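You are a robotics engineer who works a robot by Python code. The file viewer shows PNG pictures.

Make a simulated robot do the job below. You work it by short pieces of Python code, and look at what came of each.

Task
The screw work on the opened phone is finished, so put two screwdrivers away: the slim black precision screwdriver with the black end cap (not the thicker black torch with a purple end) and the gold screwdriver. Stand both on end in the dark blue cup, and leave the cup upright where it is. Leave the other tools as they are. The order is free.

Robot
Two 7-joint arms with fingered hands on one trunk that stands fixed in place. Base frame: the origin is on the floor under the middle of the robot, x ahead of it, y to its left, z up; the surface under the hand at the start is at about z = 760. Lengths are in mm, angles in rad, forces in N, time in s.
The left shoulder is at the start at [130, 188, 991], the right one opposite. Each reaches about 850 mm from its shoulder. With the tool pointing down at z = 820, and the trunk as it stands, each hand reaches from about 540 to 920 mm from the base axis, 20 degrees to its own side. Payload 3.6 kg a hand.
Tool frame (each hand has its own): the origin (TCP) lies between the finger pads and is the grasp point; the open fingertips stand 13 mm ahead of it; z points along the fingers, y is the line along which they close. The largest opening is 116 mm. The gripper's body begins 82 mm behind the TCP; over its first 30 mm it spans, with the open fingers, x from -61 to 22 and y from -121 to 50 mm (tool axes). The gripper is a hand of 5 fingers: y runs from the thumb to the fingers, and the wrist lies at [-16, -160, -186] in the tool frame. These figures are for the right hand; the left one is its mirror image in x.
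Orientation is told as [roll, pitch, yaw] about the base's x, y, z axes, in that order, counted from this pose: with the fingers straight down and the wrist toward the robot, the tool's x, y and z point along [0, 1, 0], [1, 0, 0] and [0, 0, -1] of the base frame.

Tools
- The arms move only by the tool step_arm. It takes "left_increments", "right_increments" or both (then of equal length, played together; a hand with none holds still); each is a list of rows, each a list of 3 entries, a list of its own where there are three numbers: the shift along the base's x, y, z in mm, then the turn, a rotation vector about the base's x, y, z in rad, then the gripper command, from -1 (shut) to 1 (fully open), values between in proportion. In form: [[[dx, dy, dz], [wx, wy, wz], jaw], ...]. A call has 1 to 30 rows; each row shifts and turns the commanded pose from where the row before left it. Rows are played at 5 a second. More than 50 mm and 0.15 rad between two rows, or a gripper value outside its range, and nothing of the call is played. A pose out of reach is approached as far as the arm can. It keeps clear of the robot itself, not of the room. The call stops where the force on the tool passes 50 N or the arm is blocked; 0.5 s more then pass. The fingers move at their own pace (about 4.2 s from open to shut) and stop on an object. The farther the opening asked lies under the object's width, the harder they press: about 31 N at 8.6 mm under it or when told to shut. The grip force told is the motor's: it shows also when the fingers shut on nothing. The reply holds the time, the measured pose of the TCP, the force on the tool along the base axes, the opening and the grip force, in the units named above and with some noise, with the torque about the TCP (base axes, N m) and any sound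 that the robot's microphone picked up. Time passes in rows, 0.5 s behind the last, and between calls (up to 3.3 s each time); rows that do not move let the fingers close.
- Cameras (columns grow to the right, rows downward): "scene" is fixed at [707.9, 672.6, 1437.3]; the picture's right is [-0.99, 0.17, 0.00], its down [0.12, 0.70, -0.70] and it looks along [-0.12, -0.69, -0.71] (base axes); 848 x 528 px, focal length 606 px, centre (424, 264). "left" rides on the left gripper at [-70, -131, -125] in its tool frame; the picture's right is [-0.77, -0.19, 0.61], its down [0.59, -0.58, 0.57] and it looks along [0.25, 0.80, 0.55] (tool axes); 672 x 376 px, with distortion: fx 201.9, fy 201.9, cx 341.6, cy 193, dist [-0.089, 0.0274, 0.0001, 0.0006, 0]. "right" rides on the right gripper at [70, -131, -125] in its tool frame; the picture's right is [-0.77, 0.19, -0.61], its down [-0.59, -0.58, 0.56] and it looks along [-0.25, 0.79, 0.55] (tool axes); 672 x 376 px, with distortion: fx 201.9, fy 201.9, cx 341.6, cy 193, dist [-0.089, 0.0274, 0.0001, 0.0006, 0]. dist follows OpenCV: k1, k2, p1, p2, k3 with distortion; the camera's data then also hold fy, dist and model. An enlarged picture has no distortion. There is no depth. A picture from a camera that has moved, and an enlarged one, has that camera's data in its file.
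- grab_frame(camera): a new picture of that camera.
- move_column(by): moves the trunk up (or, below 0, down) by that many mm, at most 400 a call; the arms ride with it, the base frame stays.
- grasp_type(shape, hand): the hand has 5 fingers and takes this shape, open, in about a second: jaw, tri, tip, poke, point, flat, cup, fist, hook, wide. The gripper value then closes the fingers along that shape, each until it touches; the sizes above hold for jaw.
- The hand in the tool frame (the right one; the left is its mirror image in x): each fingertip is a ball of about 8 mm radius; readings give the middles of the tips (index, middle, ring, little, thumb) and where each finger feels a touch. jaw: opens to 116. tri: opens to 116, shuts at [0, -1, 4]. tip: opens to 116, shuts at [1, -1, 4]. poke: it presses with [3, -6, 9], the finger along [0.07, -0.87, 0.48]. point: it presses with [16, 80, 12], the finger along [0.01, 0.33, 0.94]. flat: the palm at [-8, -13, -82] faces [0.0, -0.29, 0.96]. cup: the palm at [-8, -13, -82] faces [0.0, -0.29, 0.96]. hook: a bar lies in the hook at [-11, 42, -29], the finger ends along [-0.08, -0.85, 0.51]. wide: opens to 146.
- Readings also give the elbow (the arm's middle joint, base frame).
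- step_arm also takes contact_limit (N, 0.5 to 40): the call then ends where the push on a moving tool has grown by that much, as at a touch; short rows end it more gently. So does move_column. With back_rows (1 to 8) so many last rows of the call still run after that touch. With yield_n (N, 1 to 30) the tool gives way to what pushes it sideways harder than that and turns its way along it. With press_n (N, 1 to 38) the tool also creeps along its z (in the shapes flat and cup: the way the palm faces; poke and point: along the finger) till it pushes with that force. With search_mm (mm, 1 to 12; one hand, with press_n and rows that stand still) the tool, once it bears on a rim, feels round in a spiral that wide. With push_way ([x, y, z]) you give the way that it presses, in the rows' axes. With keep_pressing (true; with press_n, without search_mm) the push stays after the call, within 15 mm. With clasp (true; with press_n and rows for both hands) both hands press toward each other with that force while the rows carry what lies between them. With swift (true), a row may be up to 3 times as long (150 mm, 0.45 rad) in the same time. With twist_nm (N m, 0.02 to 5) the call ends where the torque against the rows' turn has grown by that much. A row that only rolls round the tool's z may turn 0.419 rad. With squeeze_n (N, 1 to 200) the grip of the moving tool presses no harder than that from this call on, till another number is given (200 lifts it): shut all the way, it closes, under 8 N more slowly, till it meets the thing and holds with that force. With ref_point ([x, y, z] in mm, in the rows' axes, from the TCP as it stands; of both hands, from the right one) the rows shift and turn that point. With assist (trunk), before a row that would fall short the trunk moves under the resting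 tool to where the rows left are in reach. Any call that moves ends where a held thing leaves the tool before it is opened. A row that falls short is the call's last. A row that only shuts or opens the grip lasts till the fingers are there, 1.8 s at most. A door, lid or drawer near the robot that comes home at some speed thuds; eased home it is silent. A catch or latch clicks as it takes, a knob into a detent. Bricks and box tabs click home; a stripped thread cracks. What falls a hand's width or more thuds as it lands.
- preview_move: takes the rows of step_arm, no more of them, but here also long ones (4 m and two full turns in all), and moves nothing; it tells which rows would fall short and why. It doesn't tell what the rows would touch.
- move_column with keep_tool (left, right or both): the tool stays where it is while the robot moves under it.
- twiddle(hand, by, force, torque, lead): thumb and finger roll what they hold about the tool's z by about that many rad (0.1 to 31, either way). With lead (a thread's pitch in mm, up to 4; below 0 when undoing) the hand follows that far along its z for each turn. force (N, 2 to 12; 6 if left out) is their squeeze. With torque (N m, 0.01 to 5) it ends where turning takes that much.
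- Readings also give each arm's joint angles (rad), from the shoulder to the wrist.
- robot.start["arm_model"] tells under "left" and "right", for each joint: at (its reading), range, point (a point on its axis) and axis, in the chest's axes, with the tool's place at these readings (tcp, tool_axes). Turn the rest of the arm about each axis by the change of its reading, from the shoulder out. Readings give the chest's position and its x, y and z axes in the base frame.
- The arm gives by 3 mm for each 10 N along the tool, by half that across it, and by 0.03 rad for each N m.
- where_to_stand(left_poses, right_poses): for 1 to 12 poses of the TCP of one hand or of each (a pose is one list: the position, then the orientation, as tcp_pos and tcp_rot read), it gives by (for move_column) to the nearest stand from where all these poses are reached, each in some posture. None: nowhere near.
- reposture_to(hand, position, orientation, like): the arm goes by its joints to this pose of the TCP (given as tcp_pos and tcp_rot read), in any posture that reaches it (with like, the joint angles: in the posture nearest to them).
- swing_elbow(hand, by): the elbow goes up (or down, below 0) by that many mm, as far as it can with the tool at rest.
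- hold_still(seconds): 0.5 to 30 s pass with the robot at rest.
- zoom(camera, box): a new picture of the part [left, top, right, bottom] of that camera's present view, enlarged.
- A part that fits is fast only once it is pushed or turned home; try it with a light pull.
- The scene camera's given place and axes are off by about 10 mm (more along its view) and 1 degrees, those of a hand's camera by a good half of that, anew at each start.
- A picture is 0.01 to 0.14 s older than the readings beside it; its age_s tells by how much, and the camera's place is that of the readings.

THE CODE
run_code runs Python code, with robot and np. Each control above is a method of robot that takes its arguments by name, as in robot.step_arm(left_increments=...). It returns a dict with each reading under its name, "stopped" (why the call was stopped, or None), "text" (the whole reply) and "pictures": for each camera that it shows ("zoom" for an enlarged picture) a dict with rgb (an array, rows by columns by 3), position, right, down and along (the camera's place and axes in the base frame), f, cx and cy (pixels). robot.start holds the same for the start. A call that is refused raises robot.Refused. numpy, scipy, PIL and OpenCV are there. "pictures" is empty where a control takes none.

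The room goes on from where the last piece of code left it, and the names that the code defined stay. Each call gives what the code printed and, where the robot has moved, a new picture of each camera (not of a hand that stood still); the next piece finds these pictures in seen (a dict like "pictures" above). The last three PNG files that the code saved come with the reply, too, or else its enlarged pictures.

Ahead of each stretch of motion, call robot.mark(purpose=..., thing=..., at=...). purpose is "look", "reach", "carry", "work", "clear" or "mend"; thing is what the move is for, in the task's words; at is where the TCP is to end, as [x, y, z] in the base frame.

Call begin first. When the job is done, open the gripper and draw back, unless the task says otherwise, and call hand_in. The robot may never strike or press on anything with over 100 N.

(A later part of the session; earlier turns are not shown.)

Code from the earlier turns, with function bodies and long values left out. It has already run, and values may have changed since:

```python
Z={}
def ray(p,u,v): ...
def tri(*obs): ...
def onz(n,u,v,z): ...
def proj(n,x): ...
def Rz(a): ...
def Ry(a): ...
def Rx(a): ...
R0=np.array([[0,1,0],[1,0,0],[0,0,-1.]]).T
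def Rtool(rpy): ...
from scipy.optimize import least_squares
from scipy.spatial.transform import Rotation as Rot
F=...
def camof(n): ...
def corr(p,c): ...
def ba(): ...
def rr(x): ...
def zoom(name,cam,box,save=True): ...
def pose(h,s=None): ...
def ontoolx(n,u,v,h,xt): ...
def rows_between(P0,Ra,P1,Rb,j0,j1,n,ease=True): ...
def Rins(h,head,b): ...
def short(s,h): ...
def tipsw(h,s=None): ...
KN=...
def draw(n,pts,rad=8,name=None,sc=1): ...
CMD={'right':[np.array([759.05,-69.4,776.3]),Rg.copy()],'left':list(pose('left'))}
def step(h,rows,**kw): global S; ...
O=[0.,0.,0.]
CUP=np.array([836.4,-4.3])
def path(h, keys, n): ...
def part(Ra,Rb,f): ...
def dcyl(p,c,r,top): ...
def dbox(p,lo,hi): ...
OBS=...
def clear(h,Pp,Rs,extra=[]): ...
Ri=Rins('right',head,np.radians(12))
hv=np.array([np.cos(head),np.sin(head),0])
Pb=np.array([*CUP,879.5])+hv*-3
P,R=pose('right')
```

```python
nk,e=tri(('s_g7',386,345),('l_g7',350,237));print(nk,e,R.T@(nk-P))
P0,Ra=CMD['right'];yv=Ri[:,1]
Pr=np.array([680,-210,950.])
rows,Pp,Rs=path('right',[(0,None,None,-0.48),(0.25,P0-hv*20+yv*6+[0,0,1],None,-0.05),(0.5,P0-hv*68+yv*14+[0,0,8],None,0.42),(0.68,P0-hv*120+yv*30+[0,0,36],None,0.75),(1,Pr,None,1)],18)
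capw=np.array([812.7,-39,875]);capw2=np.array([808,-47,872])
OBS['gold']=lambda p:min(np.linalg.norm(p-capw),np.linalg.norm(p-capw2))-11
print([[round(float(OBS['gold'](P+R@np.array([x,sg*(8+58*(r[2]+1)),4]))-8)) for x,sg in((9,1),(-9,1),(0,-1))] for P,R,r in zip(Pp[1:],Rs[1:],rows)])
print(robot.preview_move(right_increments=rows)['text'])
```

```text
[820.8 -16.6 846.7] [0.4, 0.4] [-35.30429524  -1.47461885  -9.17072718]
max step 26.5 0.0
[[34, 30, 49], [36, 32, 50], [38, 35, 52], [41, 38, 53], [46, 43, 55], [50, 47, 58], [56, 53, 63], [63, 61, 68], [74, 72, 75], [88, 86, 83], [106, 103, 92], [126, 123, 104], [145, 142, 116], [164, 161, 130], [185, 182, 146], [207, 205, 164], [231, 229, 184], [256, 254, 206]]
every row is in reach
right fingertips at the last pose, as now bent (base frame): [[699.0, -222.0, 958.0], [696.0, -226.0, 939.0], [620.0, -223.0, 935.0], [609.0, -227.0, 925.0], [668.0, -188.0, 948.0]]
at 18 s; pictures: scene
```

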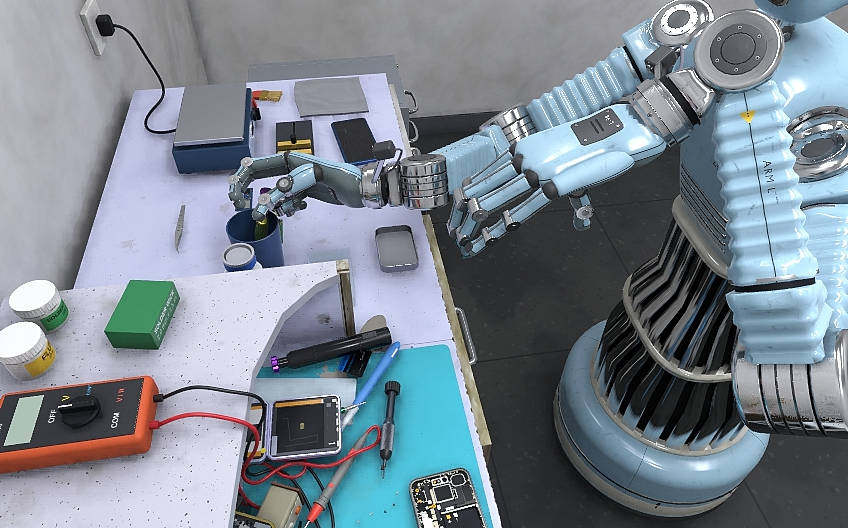

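```python
cl=np.array([[round(float(OBS['gold'](P+R@np.array([x,sg*(7+29*(r[2]+0.9)),4]))-8)) for x,sg in((9,1),(-9,1),(0,-1))] for P,R,r in zip(Pp[1:],Rs[1:],rows)]);print(cl.T)
if cl.min()>=8:
    robot.mark(purpose='clear',thing='gold screwdriver',at=list(map(float,Pr)))
    step('right',rows)
    zoom('s_g8','scene',[190,160,350,280])
    zoom('l_g8','left',[395,70,475,155]);
```

```text
[[ 25  22  20  18  17  17  20  24  33  47  65  86 106 126 148 172 196 222]
 [ 20  17  15  13  13  13  14  19  29  43  61  81 101 122 145 168 193 219]
 [ 32  31  28  26  24  23  24  28  34  41  54  69  85 104 124 145 169 193]]
stopped None t 23.0
time_s: 23.0
right_tcp_pos: [680.4, -211.1, 949.9]
right_tcp_rot: [1.366, 0.001, -0.912]
right_wrist_force: [-0.1, -0.1, 0.4]
right_torque: [0.02, 0.01, 0.0]
right_grip_width: 115.9
right_gripper_force: 0.1
right_shape: tri
right_fingertips: [[9.0, 64.6, 5.0], [-8.5, 66.1, 4.8], [-24.5, -26.7, -51.1], [-36.7, -29.0, -60.0], [-0.7, -66.2, 3.9]]
right_joint angles: [0.787, 0.834, -0.211, 2.248, -0.038, -1.384, 2.3]
right_elbow: [289.9, -388.0, 806.9]
right joints allow a turn about the tool's z of: [1.396, -0.873]
trunk travel left (down, up): [-182.0, 580.0]
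chest position: [89.5, 0.3, 990.5]
chest axes: [[0.9553, 0.0001, -0.2956], [-0.0001, 1.0, 0.0], [0.2956, 0.0001, 0.9553]]
cmd [ 680. -210.  950.]
at 23 s; pictures: scene, right, s_g8.png, l_g8.png
```

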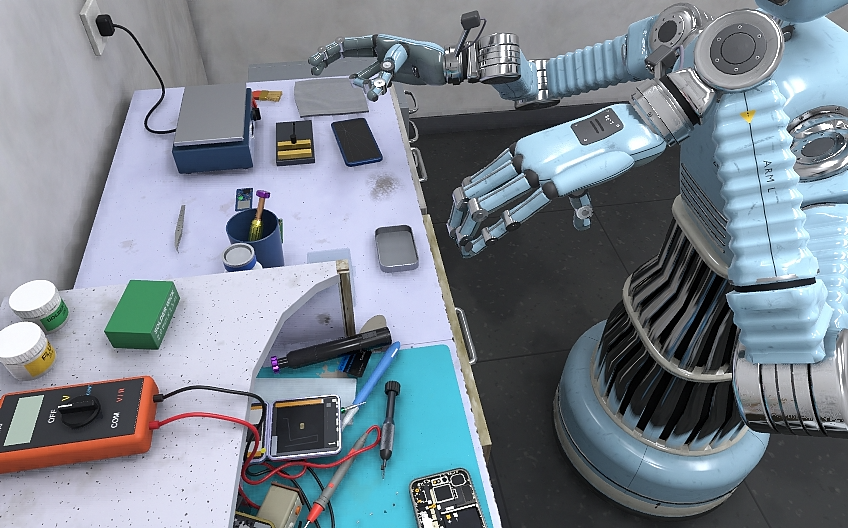

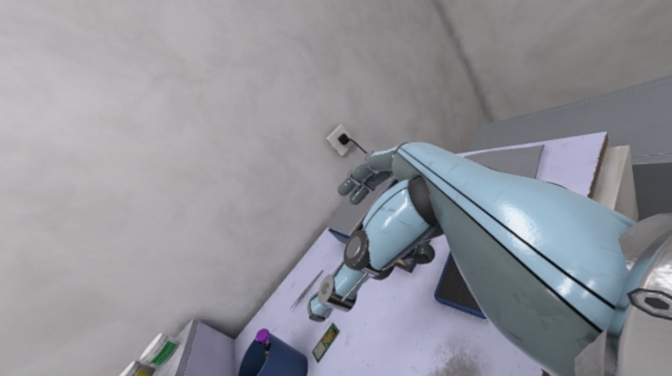

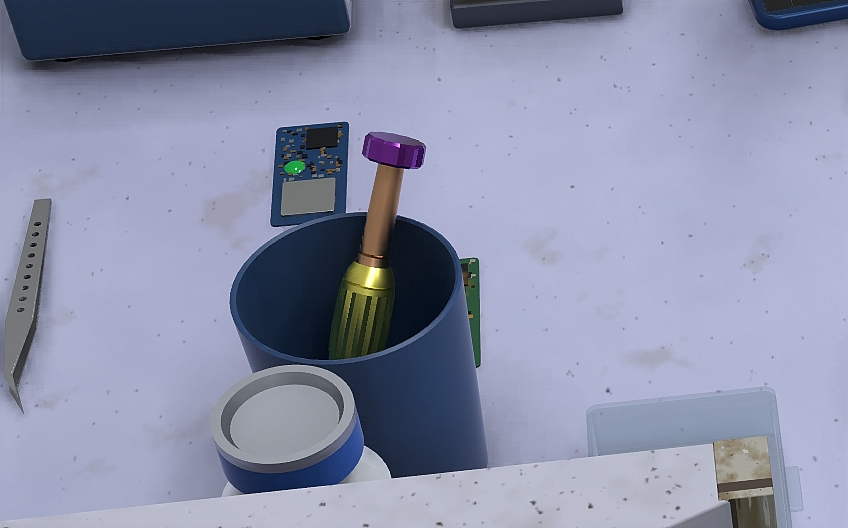

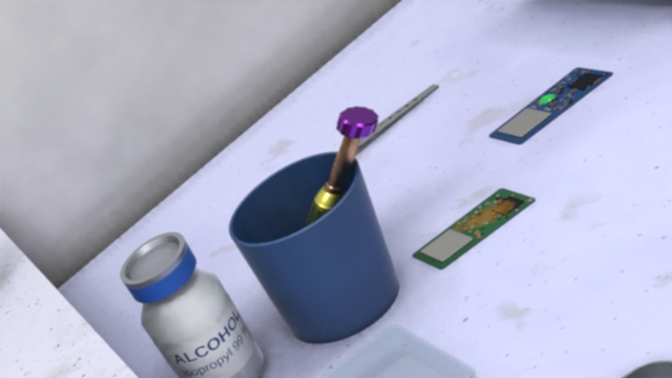

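```python
gc,e=tri(('s_g8',394,150),('l_g8',357,122));gn,e2=tri(('s_g8',372,264),('l_g8',331,191));print(gc,e,gn,e2)
ga=(gn-gc)/np.linalg.norm(gn-gc);print(ga,gc+ga*125.5,np.degrees(np.arccos(-ga[2])))
def tx(n,u,v,P,R,xt):
    o,d=ray(Z[n],u,v);o=R.T@(o-P);d=R.T@d
    return (o+d*(xt-o[0])/d[0]).round(1)
Rq=Rtool([-0.002,0.002,-0.252])
for n,P,ps in(('s_g1',[757.4,-66.7,811.9],[(285,264,17),(248,195,19),(474,254,9),(471,186,12)]),('s_g2',[759.5,-69,776],[(226,323,17),(162,228,19),(455,294,9),(478,204,12)]),('s_g3',[757.1,-67.7,773.9],[(266,337,17),(192,246,19),(461,294,9),(516,212,12)])):
    print(n,[tx(n,u,v,np.array(P),Rq,x) for u,v,x in ps])
zoom('s_b1','scene',[335,360,435,448])
zoom('l_b1','left',[345,215,405,255])
print('mat',tri(('s_mid',661,375),('l_blk',626,247),('r_left',66,331)))
```

```text
[818.2 -43.1 867.6] [0.3, 0.3] [830.1 -22.8 836.2] [0.8, 0.8]
[ 0.30327356  0.51734901 -0.80023443] [856.26083165  21.82730106 767.17057866] 36.847505108392944
s_g1 [array([17. , 43.4, -8.9]), array([ 19. ,  50.5, -40.7]), array([  9. , -22. , -12.4]), array([ 12. , -25.2, -45.4])]
s_g2 [array([17. , 37. , -4.3]), array([ 19. ,  47. , -35.3]), array([  9. , -17.7, -11.6]), array([ 12. , -27.3, -43.3])]
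s_g3 [array([17. , 30.2, -3.4]), array([ 19.,  43., -33.]), array([  9. , -16.8, -14.4]), array([ 12. , -33.6, -44.4])]
mat (array([587.7, 185.9, 760. ]), [0.5, 1.1, 1.0])
at 23 s; pictures: s_b1.png, l_b1.png
```

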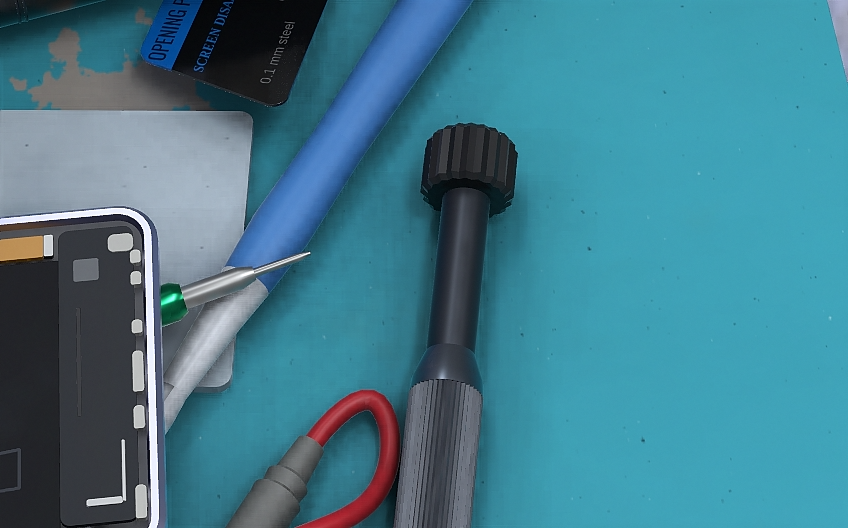

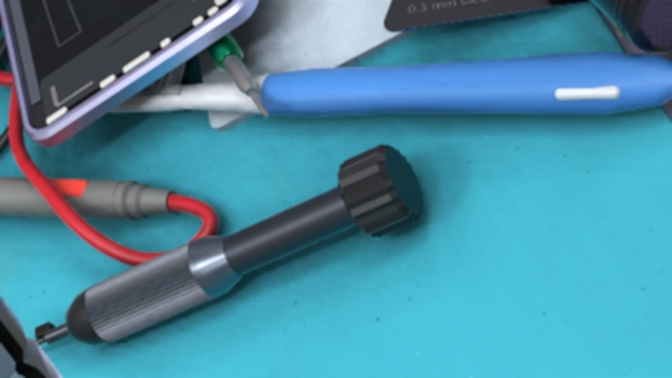

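```python
G={'cap':[('s_b1',469,168),('l_b1',381,190),('r_left',153,189)],
'neckend':[('s_b1',451,354),('l_b1',230,254)],
'nose':[('s_blk2',400,407),('l_b1',70,326)],
'gtip':[('s_b1',310,253),('l_b1',267,116),('r_left',207,154)],
'gcol':[('s_b1',182,298),('l_b1',230,58),('r_left',257,153)],
'blue0':[('s_b1',245,277),('l_b1',267,95),('r_left',238,163)],
'blue1':[('s_mid',529,373),('l_blk',550,98),('r_left',263,290)],
'probe':[('s_b1',315,438),('l_b1',169,202),('r_left',147,122)],
'apex':[('s_b1',368,398),('l_b1',209,216),('r_left',135,133)],
'red2':[('s_b1',368,500),('l_b1',145,258),('r_left',92,100)],
'ph':[('s_b1',120,242),('l_b1',228,-2)],
}
Y={}
for k,o in G.items():
    Y[k],e=tri(*o);print(k,Y[k],e)
ba_=Y['nose']-Y['cap'];ba_/=np.linalg.norm(ba_);print(ba_)
byaw=np.arctan2(ba_[1],ba_[0])-np.pi/2;print(byaw)
def seg(a,b,n=12): return [np.array(a)+(np.array(b)-np.array(a))*t for t in np.linspace(0,1,n)]
def fingers(w):
    y=w/2+7.5
    o=[]
    for x in(-9,9):
        o+=[(p,8) for p in seg((x,y,4.5),(x,y+17.7,-4.3))]+[(p,8.5) for p in seg((x,y+17.7,-4.3),(x,47 if x<0 else 56,-35))]
        o+=[(np.array((x+k,y+17.7,-4.3)),7.5) for k in(-4,4)]
    return o
def obst():
    return {'green':[(p,0.7+2.5*i/19) for i,p in enumerate(seg(Y['gtip'],Y['gcol'],20))],'blue':[(p,6.3) for p in seg(Y['blue0'],Y['blue1'],60)],'red':[(p,2) for p in seg(Y['probe'],Y['apex'])+seg(Y['apex'],Y['red2'])]}
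def gpose(th,s,w,mat=762,dn=0):
    R=Rz(byaw)@Ry(-np.radians(th))@R0
    c=Y['cap']+ba_*s;n=Rz(byaw)@[1,0,0]
    P=c-R@[0,0,3.5]+n*dn
    P[2]+=mat+8.7-(P+R@[0,-w/2-7.5,3.5])[2]
    return P,R
for th in(0,6,10,14,18):
    for s in(25,28,31):
        P,R=gpose(th,s,17)
        f=[(P+R@p,r) for p,r in fingers(17)]
        print(th,s,P.round(1),(R.T@(Y['cap']+ba_*s-P)).round(1),{k:round(min(np.linalg.norm(p-q)-r-r2 for p,r in f for q,r2 in o),1) for k,o in obst().items()})
```

```text
cap [668.3 250.1 771.8] [0.4, 0.1, 0.4]
neckend [677.9 292.6 771.4] [0.1, 0.1]
nose [689.5 342.9 768.9] [0.1, 0.1]
gtip [704.2 268.  776.7] [0.5, 0.3, 0.8]
gcol [731.  272.4 773.6] [0.5, 0.2, 0.4]
blue0 [717.4 268.  770.1] [0.3, 1.0, 0.8]
blue1 [653.1 179.3 767.4] [0.7, 0.2, 0.9]
probe [707.1 305.  767.6] [0.3, 0.5, 0.6]
apex [695.9 296.7 766.7] [0.7, 0.3, 0.6]
red2 [697.7 319.  766.9] [0.5, 1.7, 1.6]
ph [741.6 263.5 782.4] [0.3, 0.3]
[ 0.22260742  0.97443249 -0.03045102]
-0.2245941272166756
0 25 [673.9 274.5 774.2] [0.  0.  3.2] {'green': np.float64(-4.7), 'blue': np.float64(-4.9), 'red': np.float64(7.8)}
0 28 [674.5 277.4 774.2] [0.  0.  3.3] {'green': np.float64(-4.5), 'blue': np.float64(-4.4), 'red': np.float64(4.9)}
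0 31 [675.2 280.3 774.2] [0.  0.  3.3] {'green': np.float64(-6.3), 'blue': np.float64(-3.8), 'red': np.float64(2.0)}
6 25 [673.5 274.5 775.9] [-0.  -0.1  4.8] {'green': np.float64(-0.3), 'blue': np.float64(0.2), 'red': np.float64(8.7)}
6 28 [674.2 277.5 775.9] [-0.  -0.1  4.9] {'green': np.float64(-0.6), 'blue': np.float64(0.6), 'red': np.float64(5.9)}
6 31 [674.8 280.4 775.9] [-0.  -0.2  5. ] {'green': np.float64(-2.6), 'blue': np.float64(1.1), 'red': np.float64(3.2)}
10 25 [673.3 274.6 776.9] [-0.  -0.4  5.9] {'green': np.float64(2.9), 'blue': np.float64(3.2), 'red': np.float64(9.6)}
10 28 [673.9 277.5 776.9] [-0.  -0.4  6. ] {'green': np.float64(1.4), 'blue': np.float64(3.8), 'red': np.float64(6.9)}
10 31 [674.6 280.4 776.9] [-0.  -0.5  6.1] {'green': np.float64(-0.2), 'blue': np.float64(4.4), 'red': np.float64(4.4)}
14 25 [673.  274.6 778. ] [ 0.  -0.9  6.9] {'green': np.float64(4.8), 'blue': np.float64(5.7), 'red': np.float64(10.6)}
14 28 [673.7 277.6 778. ] [ 0.  -0.9  7. ] {'green': np.float64(3.6), 'blue': np.float64(6.5), 'red': np.float64(8.2)}
14 31 [674.4 280.5 778. ] [ 0.  -0.9  7.1] {'green': np.float64(2.3), 'blue': np.float64(7.2), 'red': np.float64(5.8)}
18 25 [672.8 274.7 779. ] [-0.  -1.4  7.9] {'green': np.float64(6.8), 'blue': np.float64(8.1), 'red': np.float64(11.9)}
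18 28 [673.5 277.6 779. ] [-0.  -1.5  8. ] {'green': np.float64(5.8), 'blue': np.float64(8.9), 'red': np.float64(9.5)}
18 31 [674.1 280.5 779. ] [-0.  -1.5  8.1] {'green': np.float64(4.7), 'blue': np.float64(9.7), 'red': np.float64(7.4)}
at 23 s; pictures: none, as the robot has not moved
```

```python
Pk,Rk=gpose(11,25,17);print(Pk)
P,R=CMD['left']
for hd in(-15,-25,-35):
    Rj=Rins('left',np.radians(hd),np.radians(3))
    rows=rows_between(P,R,Pk+[0,0,32],Rk,0,0,1)+rows_between(Pk+[0,0,32],Rk,Pk,Rk,0,0,1)+rows_between(Pk,Rk,Pk+[0,0,80],Rk,0,0,1)+rows_between(Pk+[0,0,80],Rk,[813,8,960],Rj,0,0,3)+rows_between(np.array([813,8,960]),Rj,[813,8,867],Rj,0,0,1)
    print(hd,robot.preview_move(left_increments=rows)['text'])
bt={'s_cup':[(167,380),(185,345),(250,321),(295,332),(313,365),(290,403),(230,423),(185,412)],'l_g8':[(121,274),(135,248),(170,233),(187,247),(170,270),(138,284)]}
def rb(x):
    return [np.hypot(*(onzf(n,u,v,x[2])[:2]-x[:2]))-x[3] for n,ps in bt.items() for u,v in ps]
def onzf(n,u,v,z):
    o,d=ray(Z[n],u,v);return o+d*(z-o[2])/d[2]
s=least_squares(rb,[847,76,866,21]);print(s.x,s.fun.round(1));BT=s.x
```

```text
[673.21412692 274.60954539 777.18863907]
-15 every row is in reach
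left fingertips at the last pose, as now bent (base frame): [[835.0, 70.0, 875.0], [834.0, 70.0, 856.0], [829.0, 72.0, 839.0], [809.0, 77.0, 824.0], [800.0, -58.0, 866.0]]
-25 every row is in reach
left fingertips at the last pose, as now bent (base frame): [[846.0, 65.0, 875.0], [845.0, 65.0, 856.0], [840.0, 68.0, 839.0], [821.0, 77.0, 824.0], [788.0, -55.0, 866.0]]
-35 every row is in reach
left fingertips at the last pose, as now bent (base frame): [[855.0, 58.0, 875.0], [855.0, 59.0, 856.0], [850.0, 63.0, 839.0], [833.0, 74.0, 824.0], [778.0, -50.0, 866.0]]
[848.81834036  74.30780941 864.10260159  21.89841271] [-0.4  0.3  0.1 -0.4 -0.7 -0.3 -0.4 -0.5 -0.4  2.5 -1.7  0.3  1.9 -0.2]
at 23 s; pictures: scene
```

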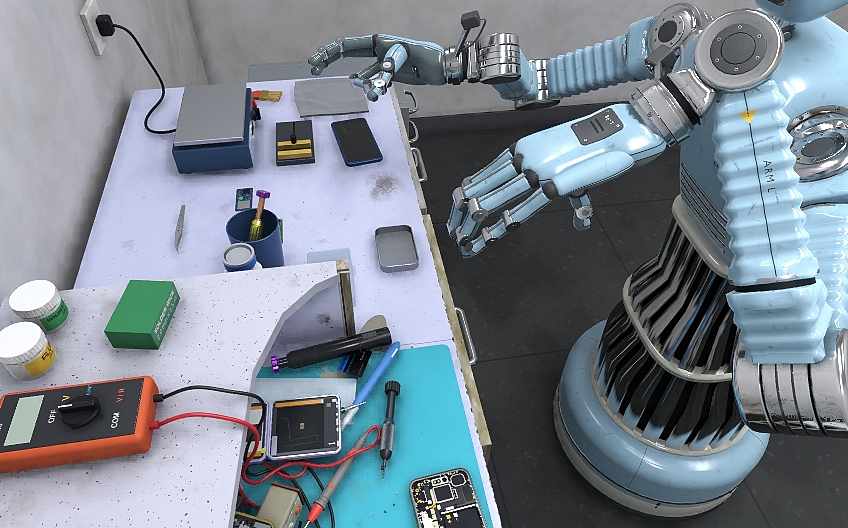

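```python
robot.mark(purpose='reach',thing='slim black precision screwdriver',at=list(map(float,Pk)))
S=robot.grasp_type(shape='tri',hand='left')
step('left',rows_between(*CMD['left'],Pk+[0,0,24],Rk,0.95,-0.7,18))
zoom('l_k1','left',[260,185,400,290])
zoom('s_k1','scene',[320,340,450,450]);
```

```text
stopped None t 28.1
time_s: 28.1
left_tcp_pos: [673.1, 274.2, 801.0]
left_tcp_rot: [0.001, -0.193, -0.228]
left_wrist_force: [0.5, -0.2, 0.3]
left_torque: [-0.01, -0.02, -0.01]
left_grip_width: 12.7
left_gripper_force: 0.0
left_shape: tri
left_fingertips: [[-9.2, 16.1, 4.2], [10.0, 17.1, 4.2], [24.8, -26.8, -53.4], [36.3, -28.3, -62.4], [0.2, -13.0, 3.3]]
left_joint angles: [0.641, 1.105, -0.08, 1.906, 0.88, -0.963, 0.365]
left_elbow: [246.1, 450.9, 856.0]
left joints allow a turn about the tool's z of: [1.396, -1.222]
trunk travel left (down, up): [-182.0, 580.0]
chest position: [90.6, -0.2, 989.3]
chest axes: [[0.9549, 0.0, -0.297], [0.0, 1.0, 0.0], [0.297, 0.0, 0.9549]]
cmd [673.2 274.6 801.2]
at 28 s; pictures: scene, left, l_k1.png, s_k1.png
```

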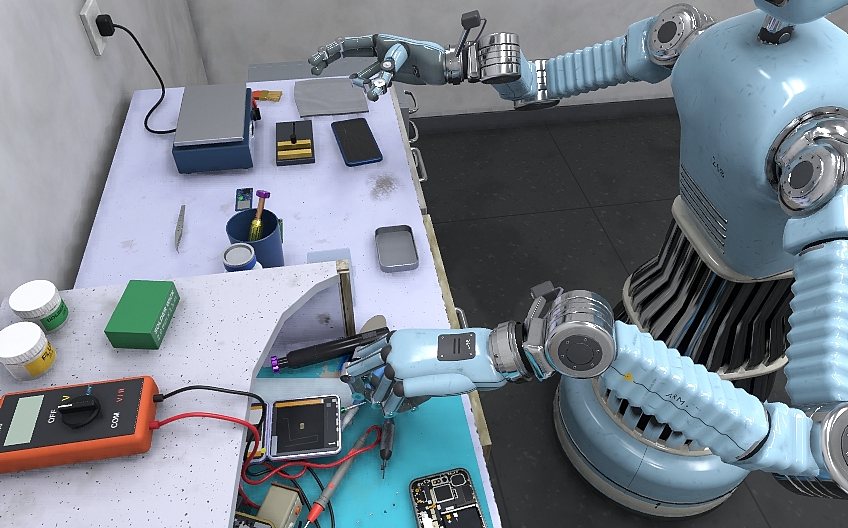

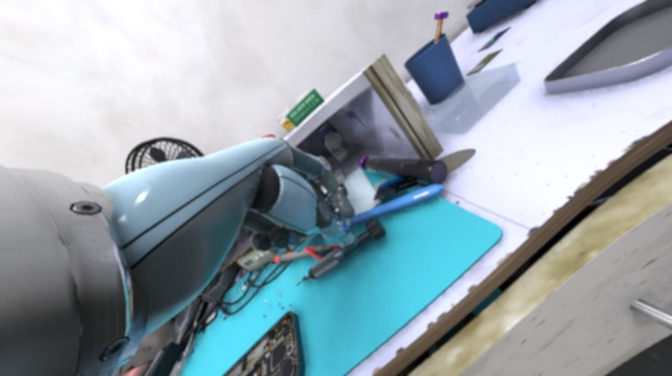

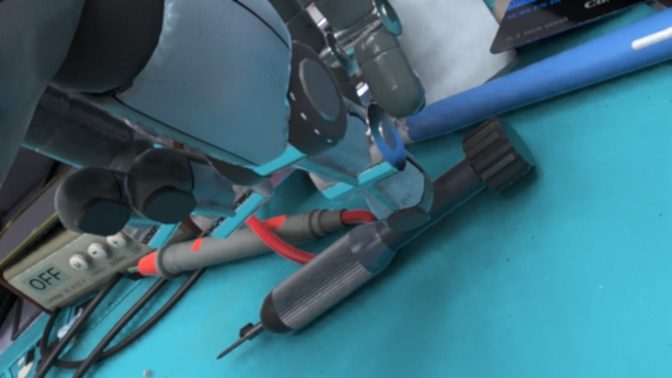

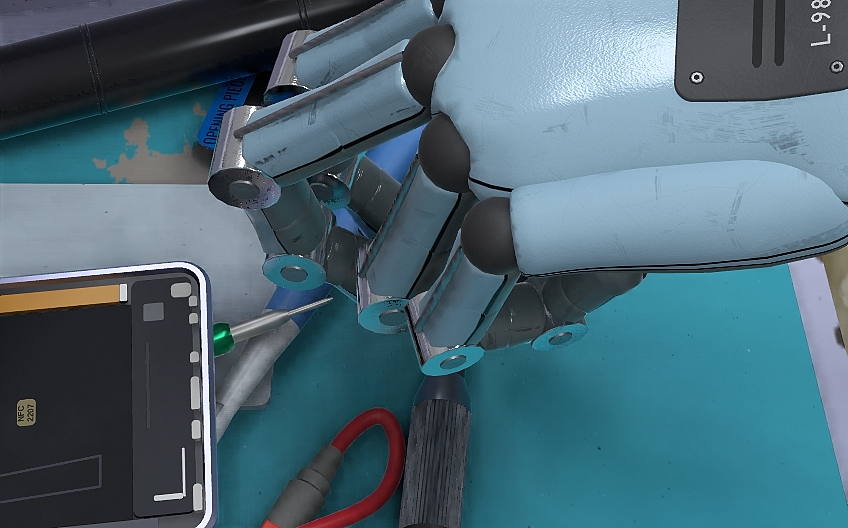

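```python
g=robot.grab_frame(camera='left');print(g['text'])
T=tipsw('left')
print([proj('l_k1',t).round() for t in T]);print({k:proj('l_k1',v).round() for k,v in Y.items()})
KN+=[('l_k1',398,92,T[0]),('l_k1',400,194,T[4]),('l_k1',162,186,T[2]),('l_k1',93,201,T[3])]*2
F['blkcap']=G['cap']+[('l_k1',498,155)]
F['blknose']=G['nose']+[('l_k1',265,324)]
F['blktip']=[('s_blk2',391,501),('l_k1',218,358)]
F['probe']=G['probe']+[('l_k1',342,217)]
F['grntip']=G['gtip']
F['screw']=[('s_blk',449,505),('l_k1',147,373)]
C,X=ba()
P,R=pose('left')
print('dip',tx('s_k1',294,273,P,R,18),'pip',tx('s_k1',243,190,P,R,20))
draw('l_k1',T+[X['blkcap']],sc=1.5)
```

```text
taken
[array([390.,  90.]), array([341., 124.]), array([147., 169.]), array([ 74., 185.]), array([383., 179.])]
{'cap': array([498., 151.]), 'neckend': array([382., 231.]), 'nose': array([263., 319.]), 'gtip': array([407., 127.]), 'gcol': array([383., 109.]), 'blue0': array([408., 122.]), 'blue1': array([727.,  10.]), 'probe': array([342., 212.]), 'apex': array([368., 216.]), 'red2': array([318., 257.]), 'ph': array([379.,  67.])}
[[-5.6913  3.8041  2.6334 -0.0065  0.0134 -0.0125]
 [ 4.3038 -1.0839  4.1306 -0.0039 -0.008   0.0002]
 [-1.6625  2.9045 -5.7091  0.0006  0.0012  0.008 ]] 761.0182265590527 1.0724941596511073 55.988287330617375 26.647718855394032
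goldtip [ 731.  -168.1  768.6] [0.8 1.  1.1]
goldcap [762.8 -46.5 770.7] [1.5 1.3 2. ]
goldneck [752.9 -83.8 770.1] [1.7 1.5 2.2]
greenled [ 876.3 -174.3  760.9] [1.1 1.2 1.4]
pcbA [ 856.5 -199.5  761.1] [1.  1.2 1.1]
pcbB [ 883.6 -199.8  760.9] [1.1 1.2 1.1]
pcbC [ 883.6 -140.3  760.8] [1.1 1.2 1.2]
gpA [ 805.8 -109.5  761.2] [0.9 1.  1.1]
gpB [806.1 -50.2 761.1] [0.9 0.8 1.1]
twz [ 969.7 -166.8  761.1] [1.9 1.5 1.7]
cuptop [836.5  -4.3 844.8] [1.8 1.6 1.8]
blkcap [669.4 251.6 774.4] [1.3 0.7 1.2]
blkneck [678.9 304.3 775.1] [1.7 1.3 1.7]
blknose [691.  344.6 771.4] [1.4 0.8 1. ]
nfc [782.4 294.4 786.8] [1.6 0.8 1.1]
white [659.9 197.8 774. ] [1.1 0.6 1.1]
grntip [705.3 269.4 778.8] [1.3 0.6 1. ]
shelfA [709.6 127.1 888.8] [2.5 2.  2. ]
drawer [ 558.1 -110.4  738.8] [1.3 2.  2.7]
blktip [696.2 366.7 770.2] [1.5 0.9 0.9]
probe [708.3 306.7 770.1] [1.4 0.6 0.9]
screw [699.5 387.2 782.1] [2.  1.3 1.1]
dip [18.  39.9 -6.2] pip [ 20.   56.5 -41.7]
at 28 s; pictures: l_k1_d.png
```

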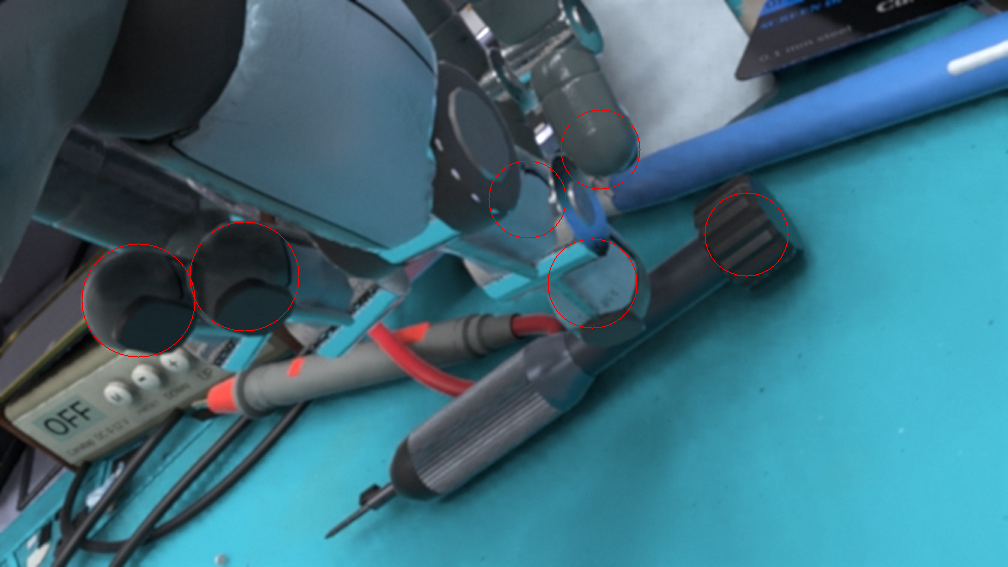

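```python
del F['screw'];KN=KN[:-8]
KN+=[('l_k1',162,186,T[2]),('l_k1',93,201,T[3])]
F['mat']=[('s_mid',661,375),('l_blk',626,247),('r_left',66,331)]
F['card']=[('s_b1',278,105),('l_b1',386,27),('l_k1',492,51)]
F['bit']=[('s_blk2',386,443),('l_k1',246,330),('l_b1',44,332)]
C,X=ba()
print('idx',tx('l_k1',399,90,P,R,-9.2),'thumb',tx('l_k1',400,194,P,R,0.2))
for k in('blkcap','blknose','grntip'): print(k,(R.T@(X[k]-P)).round(1))
zoom('l_k2','left',[200,240,340,345])
zoom('s_k2','scene',[330,440,470,528]);
```

```text
[[-3.7705  3.433   3.4832 -0.0067  0.0114 -0.013 ]
 [ 4.1213 -1.5081  3.9038 -0.0044 -0.0077 -0.0003]
 [-1.5711  3.64   -4.9945  0.0014  0.0019  0.0066]] 761.062513446651 1.0682062224850268 31.25250272481615 3.094653769736908
goldtip [ 731.1 -168.   768.7] [0.9 1.1 1.2]
goldcap [762.8 -46.3 770.8] [1.5 1.3 2. ]
goldneck [752.9 -83.6 770.2] [1.7 1.5 2.2]
greenled [ 876.5 -174.3  761. ] [1.1 1.2 1.3]
pcbA [ 856.6 -199.5  761.1] [1.  1.2 1.1]
pcbB [ 883.8 -199.8  760.9] [1.1 1.2 1.1]
pcbC [ 883.7 -140.3  760.8] [1.1 1.2 1.1]
gpA [ 805.8 -109.4  761.3] [0.9 1.  1.1]
gpB [806.  -50.1 761.1] [0.9 0.9 1.1]
twz [ 969.8 -166.8  761.1] [1.9 1.5 1.7]
cuptop [836.2  -4.2 844.9] [1.8 1.6 1.8]
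blkcap [668.9 251.4 774.3] [1.3 0.8 1.2]
blkneck [678.5 303.9 775.2] [1.7 1.4 1.7]
blknose [690.5 344.1 771.3] [1.4 0.9 1.1]
nfc [781.8 294.1 786.8] [1.4 0.9 1.2]
white [659.5 197.6 774.2] [1.1 0.8 1.1]
grntip [704.8 269.1 778.9] [1.2 0.7 1. ]
shelfA [709.2 127.1 889. ] [2.5 2.1 2. ]
drawer [ 558.3 -110.3  738.7] [1.3 2.  2.6]
blktip [695.5 366.2 769.9] [1.4 1.  1.1]
probe [707.7 306.3 770. ] [1.3 0.8 1.1]
mat [588.5 187.9 762.7] [1.  0.9 1.3]
card [707.6 231.1 777.6] [1.1 0.7 1.1]
bit [694.7 352.3 770.9] [1.4 0.9 1.1]
idx [-9.2 20.6  5.6] thumb [  0.2 -14.    5.8]
blkcap [-23.2  -4.   26.4]
blknose [72.  -4.6 29.4]
grntip [ 2.2 27.2 27.9]
at 28 s; pictures: l_k2.png, s_k2.png
```

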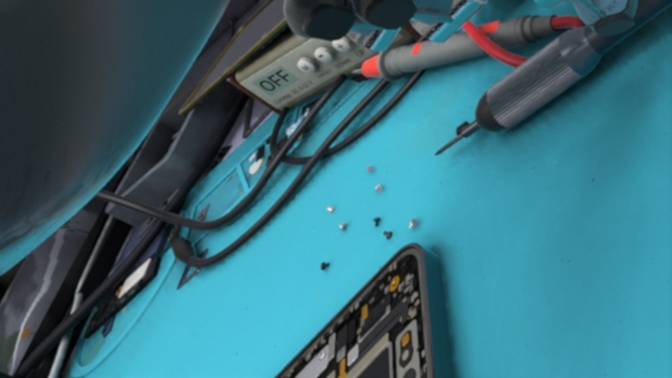

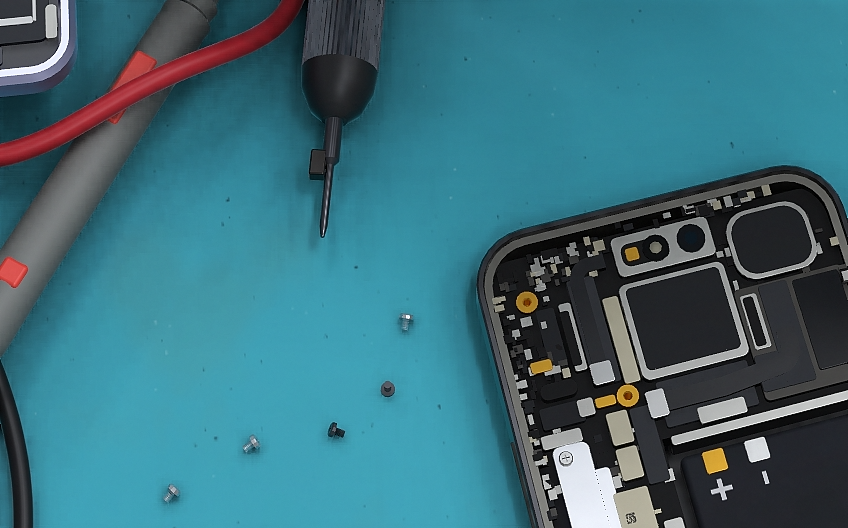

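```python
nb=Rz(byaw)@[1,0,0];ab=Rz(byaw)@[0,1,0]
sh=-1.3*nb+1.8*ab
dz=[3,4,4,4,3,1.5,1,1,0.7,0.6]
rows=[[list(map(float,(sh/3 if i<3 else 0*sh)+[0,0,-d])),O,-0.7] for i,d in enumerate(dz)]
robot.mark(purpose='reach',thing='slim black precision screwdriver',at=list(map(float,CMD['left'][0]+sh-[0,0,sum(dz)])))
step('left',rows,contact_limit=2.5)
print([t.round(1) for t in tipsw('left')])
zoom('l_k3','left',[260,175,400,280])
zoom('s_k3','scene',[320,360,450,470]);
```

```text
stopped stopped in row 10 (left hand): the force on the tool changed by as much as was asked; the commanded pose now lies on the row's line, as far along as the tool got t 30.7
time_s: 30.7
left_tcp_pos: [672.4, 276.6, 781.0]
left_tcp_rot: [-0.001, -0.193, -0.226]
left_wrist_force: [-0.5, -1.2, 2.2]
left_torque: [-0.03, 0.07, 0.03]
left_grip_width: 15.6
left_gripper_force: 0.1
left_shape: tri
left_fingertips: [[-9.1, 15.7, 4.9], [10.0, 15.5, 5.1], [25.5, -26.6, -50.6], [37.0, -29.1, -59.9], [0.4, -16.8, 4.6]]
left_touch: [-, -, -, -, [-3.7, -21.2, 14.0]]
left_joint angles: [0.604, 1.084, -0.089, 1.894, 0.855, -0.922, 0.353]
left_elbow: [233.1, 450.2, 848.8]
left joints allow a turn about the tool's z of: [1.396, -1.222]
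trunk travel left (down, up): [-182.0, 581.0]
chest position: [90.5, -0.3, 989.3]
chest axes: [[0.9549, -0.0001, -0.2969], [0.0001, 1.0, 0.0001], [0.2969, -0.0002, 0.9549]]
stopped in row 10 (left hand): the force on the tool changed by as much as was asked; the commanded pose now lies on the row's line, as far along as the tool got
cmd [672.4 276.6 781. ]
[array([686.3, 264.1, 779.2]), array([690.4, 282.7, 779. ]), array([643.2, 309.5, 825.5]), array([641.7, 321.7, 834.2]), array([657.3, 280.5, 773.3])]
at 31 s; pictures: scene, left, l_k3.png, s_k3.png
```

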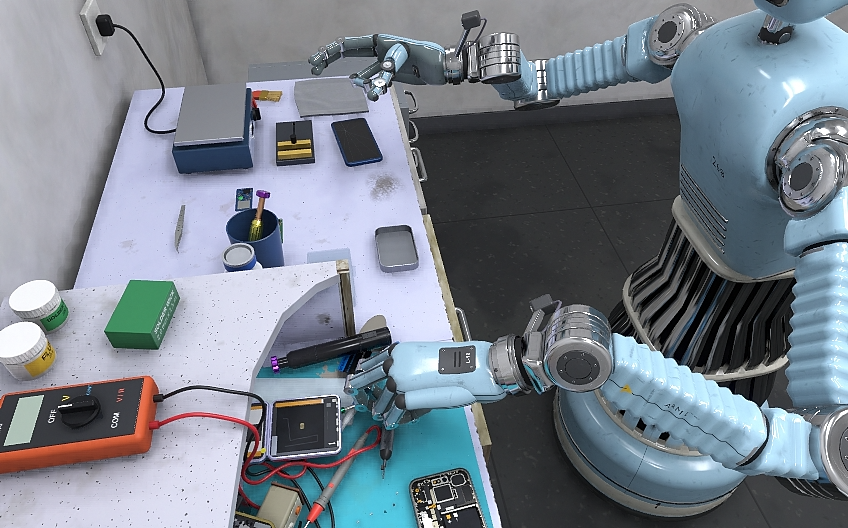

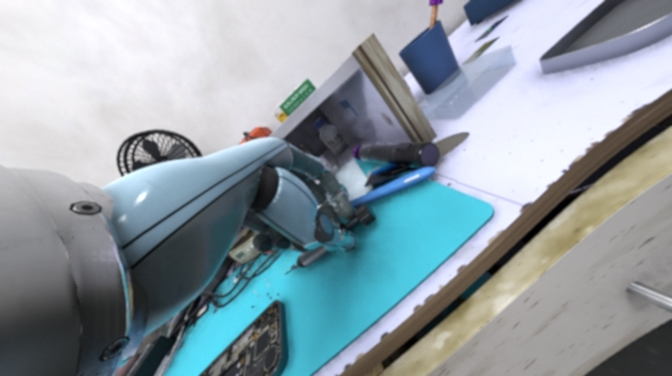

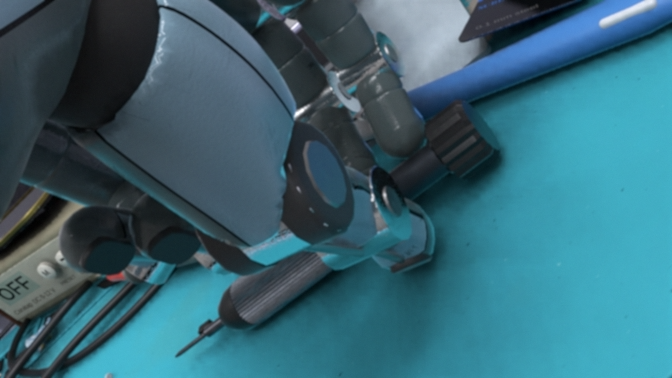

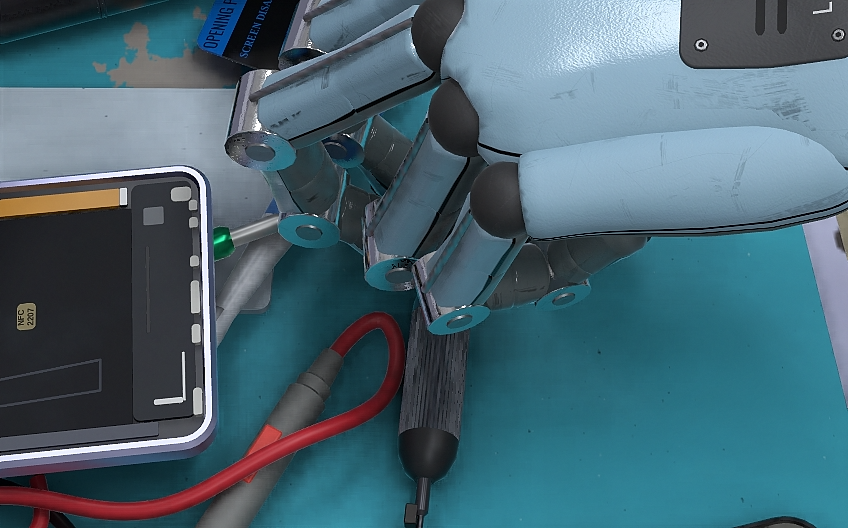

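```python
P,R=pose('left')
print('mid dip',tx('s_k3',309,232,P,R,18),'idx dip',tx('l_k3',389,52,P,R,-17))
for k,o in G.items(): Y[k],e=tri(*o)
print({k:(R.T@(v-P)).round(1) for k,v in Y.items()})
c,e=tri(('l_k3',222,312),('s_k3',424,480));print('nose now',c,e,Y['nose'])
th0=P+R@np.array([0.4,-16.8,4.6])
for dth in(0,2,3,4):
    Q=Rot.from_rotvec(ab*np.radians(dth)).as_matrix();R2=Q@R;P2=th0+Q@(P-th0)
    for w in(16,10):
        f=[(P2+R2@p,r) for p,r in fingers(w)]
        print(dth,w,P2.round(1),{k:round(float(min(np.linalg.norm(p-q)-r-r2 for p,r in f for q,r2 in o)),1) for k,o in obst().items()})
```

```text
mid dip [18.  37.7 -6. ] idx dip [-17.   43.7  -1.9]
{'cap': array([-25.3,   1. ,   7.1]), 'neckend': array([18.2,  1. ,  7.5]), 'nose': array([69.8,  0.7,  9.7]), 'gtip': array([ 0.1, 32.4,  8.2]), 'gcol': array([10.3, 56.3, 16.1]), 'blue0': array([ 2.9, 43.6, 17.2]), 'blue1': array([-97.8,   0.9,  12. ]), 'probe': array([36.8, 25.3, 15.9]), 'apex': array([26.2, 16.3, 15.1]), 'red2': array([48.4, 13.2, 14.1]), 'ph': array([ 3.8, 70.2, 10.2])}
nose now [691.2 343.9 772.9] [1.2, 1.2] [690.5 344.  771.5]
0 16 [672.4 276.6 781. ] {'green': 5.2, 'blue': 6.2, 'red': 10.2}
0 10 [672.4 276.6 781. ] {'green': 5.4, 'blue': 7.3, 'red': 10.6}
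2 16 [672.7 276.5 780.5] {'green': 3.6, 'blue': 4.8, 'red': 9.7}
2 10 [672.7 276.5 780.5] {'green': 3.8, 'blue': 5.7, 'red': 10.1}
3 16 [672.8 276.5 780.2] {'green': 2.8, 'blue': 3.9, 'red': 9.4}
3 10 [672.8 276.5 780.2] {'green': 3.1, 'blue': 4.9, 'red': 9.8}
4 16 [672.9 276.5 779.9] {'green': 2.0, 'blue': 3.0, 'red': 9.1}
4 10 [672.9 276.5 779.9] {'green': 2.3, 'blue': 4.1, 'red': 9.6}
at 31 s; pictures: none, as the robot has not moved
```

```python
Q=Rot.from_rotvec(ab*np.radians(3)).as_matrix();P2=th0+Q@(P-th0)+nb*1.0
d=(P2-P)/2;w=ab*np.radians(1.5)
L=lambda v:list(map(float,v))
step('left',[[L(d),L(w),-0.7],[L(d),L(w),-0.76],[O,O,-1],[O,O,-1],[O,O,-1]],squeeze_n=14)
print([t.round(1) for t in tipsw('left')])
zoom('l_k4','left',[260,175,400,280])
zoom('s_k4','scene',[320,360,450,470]);
```

```text
stopped None t 32.9
time_s: 32.9
left_tcp_pos: [673.2, 276.3, 779.6]
left_tcp_rot: [-0.001, -0.144, -0.228]
left_wrist_force: [0.5, -1.1, 0.4]
left_mean force: [-0.04, -0.01, 0.49]
left_torque: [0.03, -0.07, 0.0]
left_grip_width: 4.8
left_gripper_force: 14.0
left_shape: tri
left_fingertips: [[-8.9, 5.9, 5.3], [9.7, 6.1, 4.3], [25.4, -28.2, -62.0], [37.2, -27.4, -69.5], [-0.5, -13.9, 4.2]]
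left_touch: [[-9.0, 0.4, 6.3], [9.6, 0.3, 6.6], -, -, [0.1, -8.6, 4.7]]
left_joint angles: [0.653, 1.094, -0.117, 1.869, 0.887, -0.976, 0.346]
left_elbow: [247.4, 448.0, 855.7]
left joints allow a turn about the tool's z of: [1.396, -1.222]
trunk travel left (down, up): [-182.0, 581.0]
chest position: [90.7, -0.1, 989.3]
chest axes: [[0.9548, -0.0001, -0.2971], [0.0, 1.0, -0.0001], [0.2971, 0.0001, 0.9548]]
cmd [673.7 276.3 780.2]
[array([677.6, 266.1, 775.2]), array([681.9, 284.2, 776.2]), array([643.1, 309.4, 836.9]), array([645.5, 321. , 844.4]), array([660.3, 278.8, 773.4])]
at 33 s; pictures: scene, left, l_k4.png, s_k4.png
```

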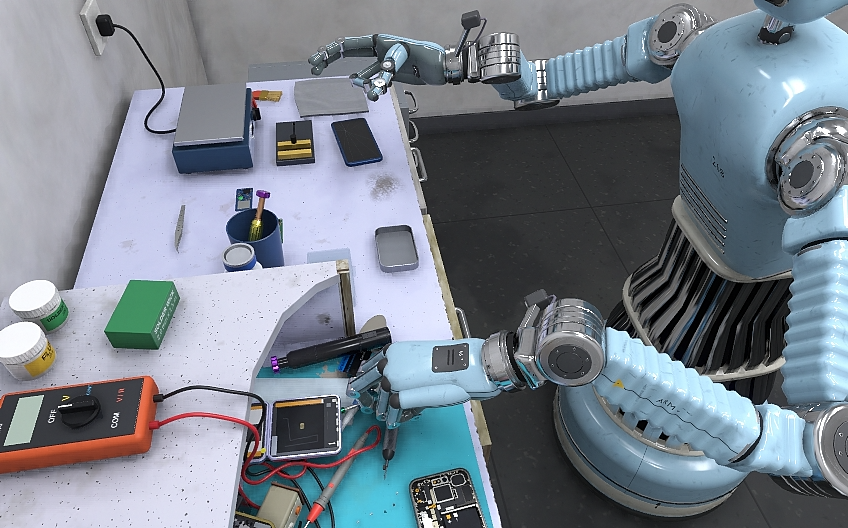

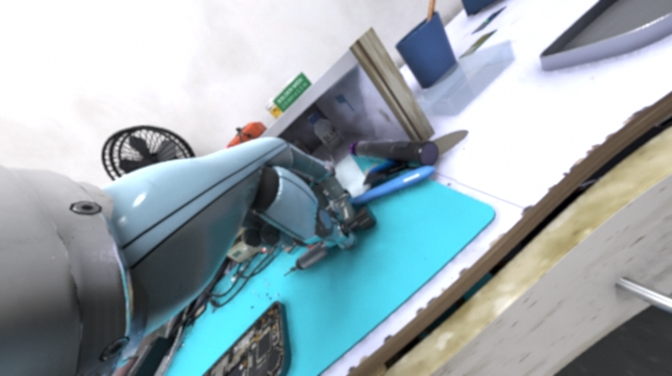

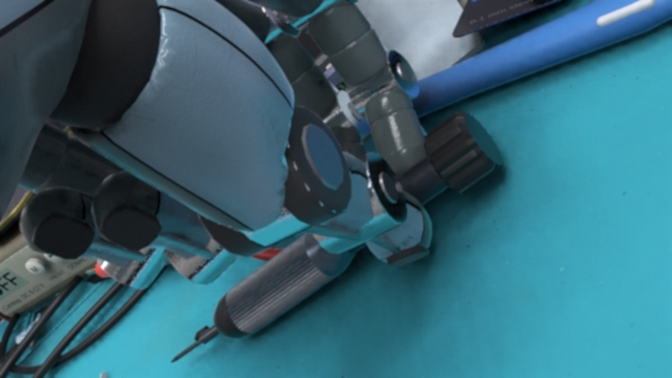

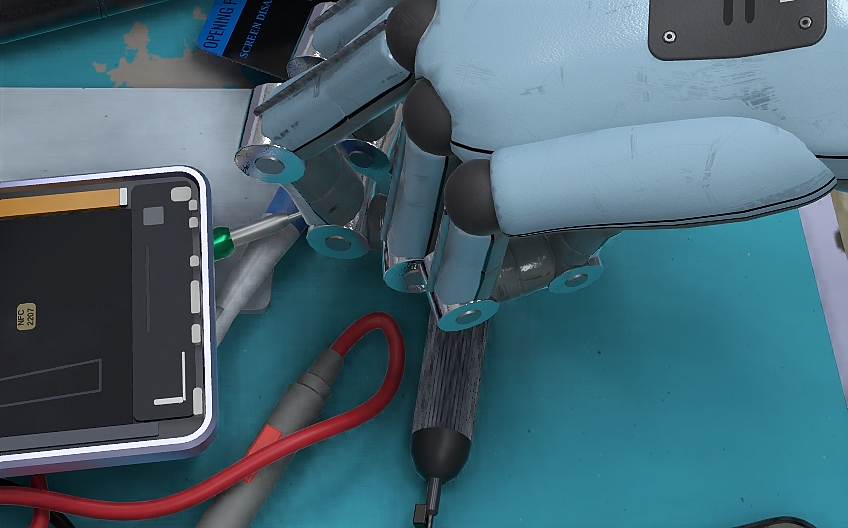

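```python
P,R=pose('left')
zoom('s_k5','scene',[345,400,435,490],save=True)
nz,e=tri(('l_k4',217,322),('s_k4',435,480));print((R.T@(nz-P)).round(1),e)
print('tip',tx('l_k4',171,361,P,R,93),'cap',tx('l_k4',463,152,P,R,-25.2))
gc,e=tri(('s_g8',394,150),('l_g8',357,122));gn,e2=tri(('s_g8',372,264),('l_g8',331,191));ga=(gn-gc)/np.linalg.norm(gn-gc)
prof=lambda s:np.interp(s,[0,4,5,38,46,76,95,108,125],[10,10,5,5,9,9,4,2.5,1])
GS=[(gc+ga*s,prof(s)) for s in np.arange(0,126,3.)]
OBS['gold']=lambda p:min(np.linalg.norm(p-q)-r for q,r in GS)
OBS['bottle']=lambda p:min(dcyl(p,BT[:2],22.5,866),dcyl(p,BT[:2],30,843))
m=np.array([-1,1,1])
BK=[(tuple(np.array([-25+s,-5+s*0.03,5.5+s*0.04])*m),float(np.interp(s,[0,6,7,43,52,88,95,118],[10,10,5,5,7.5,7.5,3,1]))) for s in np.arange(0,119,2.)]
HS=[((9,7,4),8),((-9,7,4),8),((0,-14,3),9),((10,28,-4),10),((-10,28,-4),10),((10,42,-33),11),((-10,50,-37),11),((-28,20,-35),11),((-27,3,-34),9),((-27,-15,-34),11),((-41,-15,-44),10),((-45,10,-42),10),((-45,-5,-85),14),((12,15,-89),13),((-40,-40,-105),22),((-35,-80,-130),26),((0,-36,-45),14),((0,-18,-14),11),((-16,-160,-186),45),((70,-131,-125),25)]
RH=[(pose('right')[0]+pose('right')[1]@np.array(c),r) for c,r in HS+[((0,-67,4),9),((0,-52,-47),14),((0,-70,-90),22),((-10,-120,-150),35)]]
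OBS['rh']=lambda p:min(np.linalg.norm(p-q)-r for q,r in RH)
for hd in(-18,-24,-30):
  for ang in(140,150,160):
    Rj=Rins('left',np.radians(hd),np.radians(2.5))
    mid=np.array([*(CUP+21.5*np.array([np.cos(np.radians(ang)),np.sin(np.radians(ang))])),0])
    Pj=mid-Rj@[45,-3,8.3];Pj[2]=867.5
    pts=[(Pj+Rj@(np.array(c)*m),r) for c,r in BK]
    wall=min(np.interp(p[2],[763,845],[29.5,34.5])-np.hypot(*(p[:2]-CUP))-r for p,r in pts if p[2]<846)
    hs=[(Pj+Rj@(np.array(c)*m),r) for c,r in HS]
    print(hd,ang,Pj.round(1),'wall',round(wall,1),'gold',round(min(OBS['gold'](p)-r for p,r in pts),1),{k:round(float(min(f(p)-r for p,r in hs)),1) for k,f in OBS.items()})
```

```text
[70.4 -2.2  6.7] [0.1, 0.1]
tip [93.  -2.2  8.8] cap [-25.2 -10.1   0.4]
-18 140 [814.8  14.3 867.5] wall 2.7 gold 8.6 {'cup': 5.8, 'bottle': 10.0, 'shelf': 41.6, 'table': 50.1, 'box': 25.1, 'hot': 245.2, 'gold': 22.4, 'rh': 48.7}
-18 150 [812.7  11.3 867.5] wall 2.8 gold 8.8 {'cup': 5.8, 'bottle': 12.7, 'shelf': 44.6, 'table': 50.1, 'box': 25.1, 'hot': 242.5, 'gold': 19.8, 'rh': 45.2}
-18 160 [811.1   7.9 867.5] wall 2.9 gold 8.4 {'cup': 5.6, 'bottle': 15.5, 'shelf': 48.0, 'table': 50.1, 'box': 25.2, 'hot': 239.5, 'gold': 16.8, 'rh': 41.6}
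-24 140 [815.4  14.8 867.5] wall 2.8 gold 8.6 {'cup': 5.8, 'bottle': 8.6, 'shelf': 39.3, 'table': 50.1, 'box': 25.1, 'hot': 246.1, 'gold': 23.3, 'rh': 64.6}
-24 150 [813.2  11.8 867.5] wall 2.9 gold 8.8 {'cup': 5.8, 'bottle': 11.1, 'shelf': 42.3, 'table': 50.1, 'box': 25.1, 'hot': 243.4, 'gold': 20.7, 'rh': 61.4}
-24 160 [811.6   8.4 867.5] wall 3.0 gold 8.4 {'cup': 4.8, 'bottle': 13.8, 'shelf': 45.7, 'table': 50.1, 'box': 25.2, 'hot': 240.3, 'gold': 17.8, 'rh': 57.9}
-30 140 [815.9  15.3 867.5] wall 2.8 gold 8.5 {'cup': 5.8, 'bottle': 6.9, 'shelf': 37.7, 'table': 50.1, 'box': 25.1, 'hot': 247.0, 'gold': 24.3, 'rh': 82.2}
-30 150 [813.8  12.2 867.5] wall 2.9 gold 8.8 {'cup': 5.3, 'bottle': 8.9, 'shelf': 40.8, 'table': 50.1, 'box': 25.1, 'hot': 244.4, 'gold': 21.7, 'rh': 79.1}
-30 160 [812.2   8.8 867.5] wall 3.0 gold 8.3 {'cup': 4.1, 'bottle': 10.4, 'shelf': 44.2, 'table': 50.1, 'box': 25.1, 'hot': 241.3, 'gold': 18.8, 'rh': 75.7}
at 33 s; pictures: s_k5.png
```

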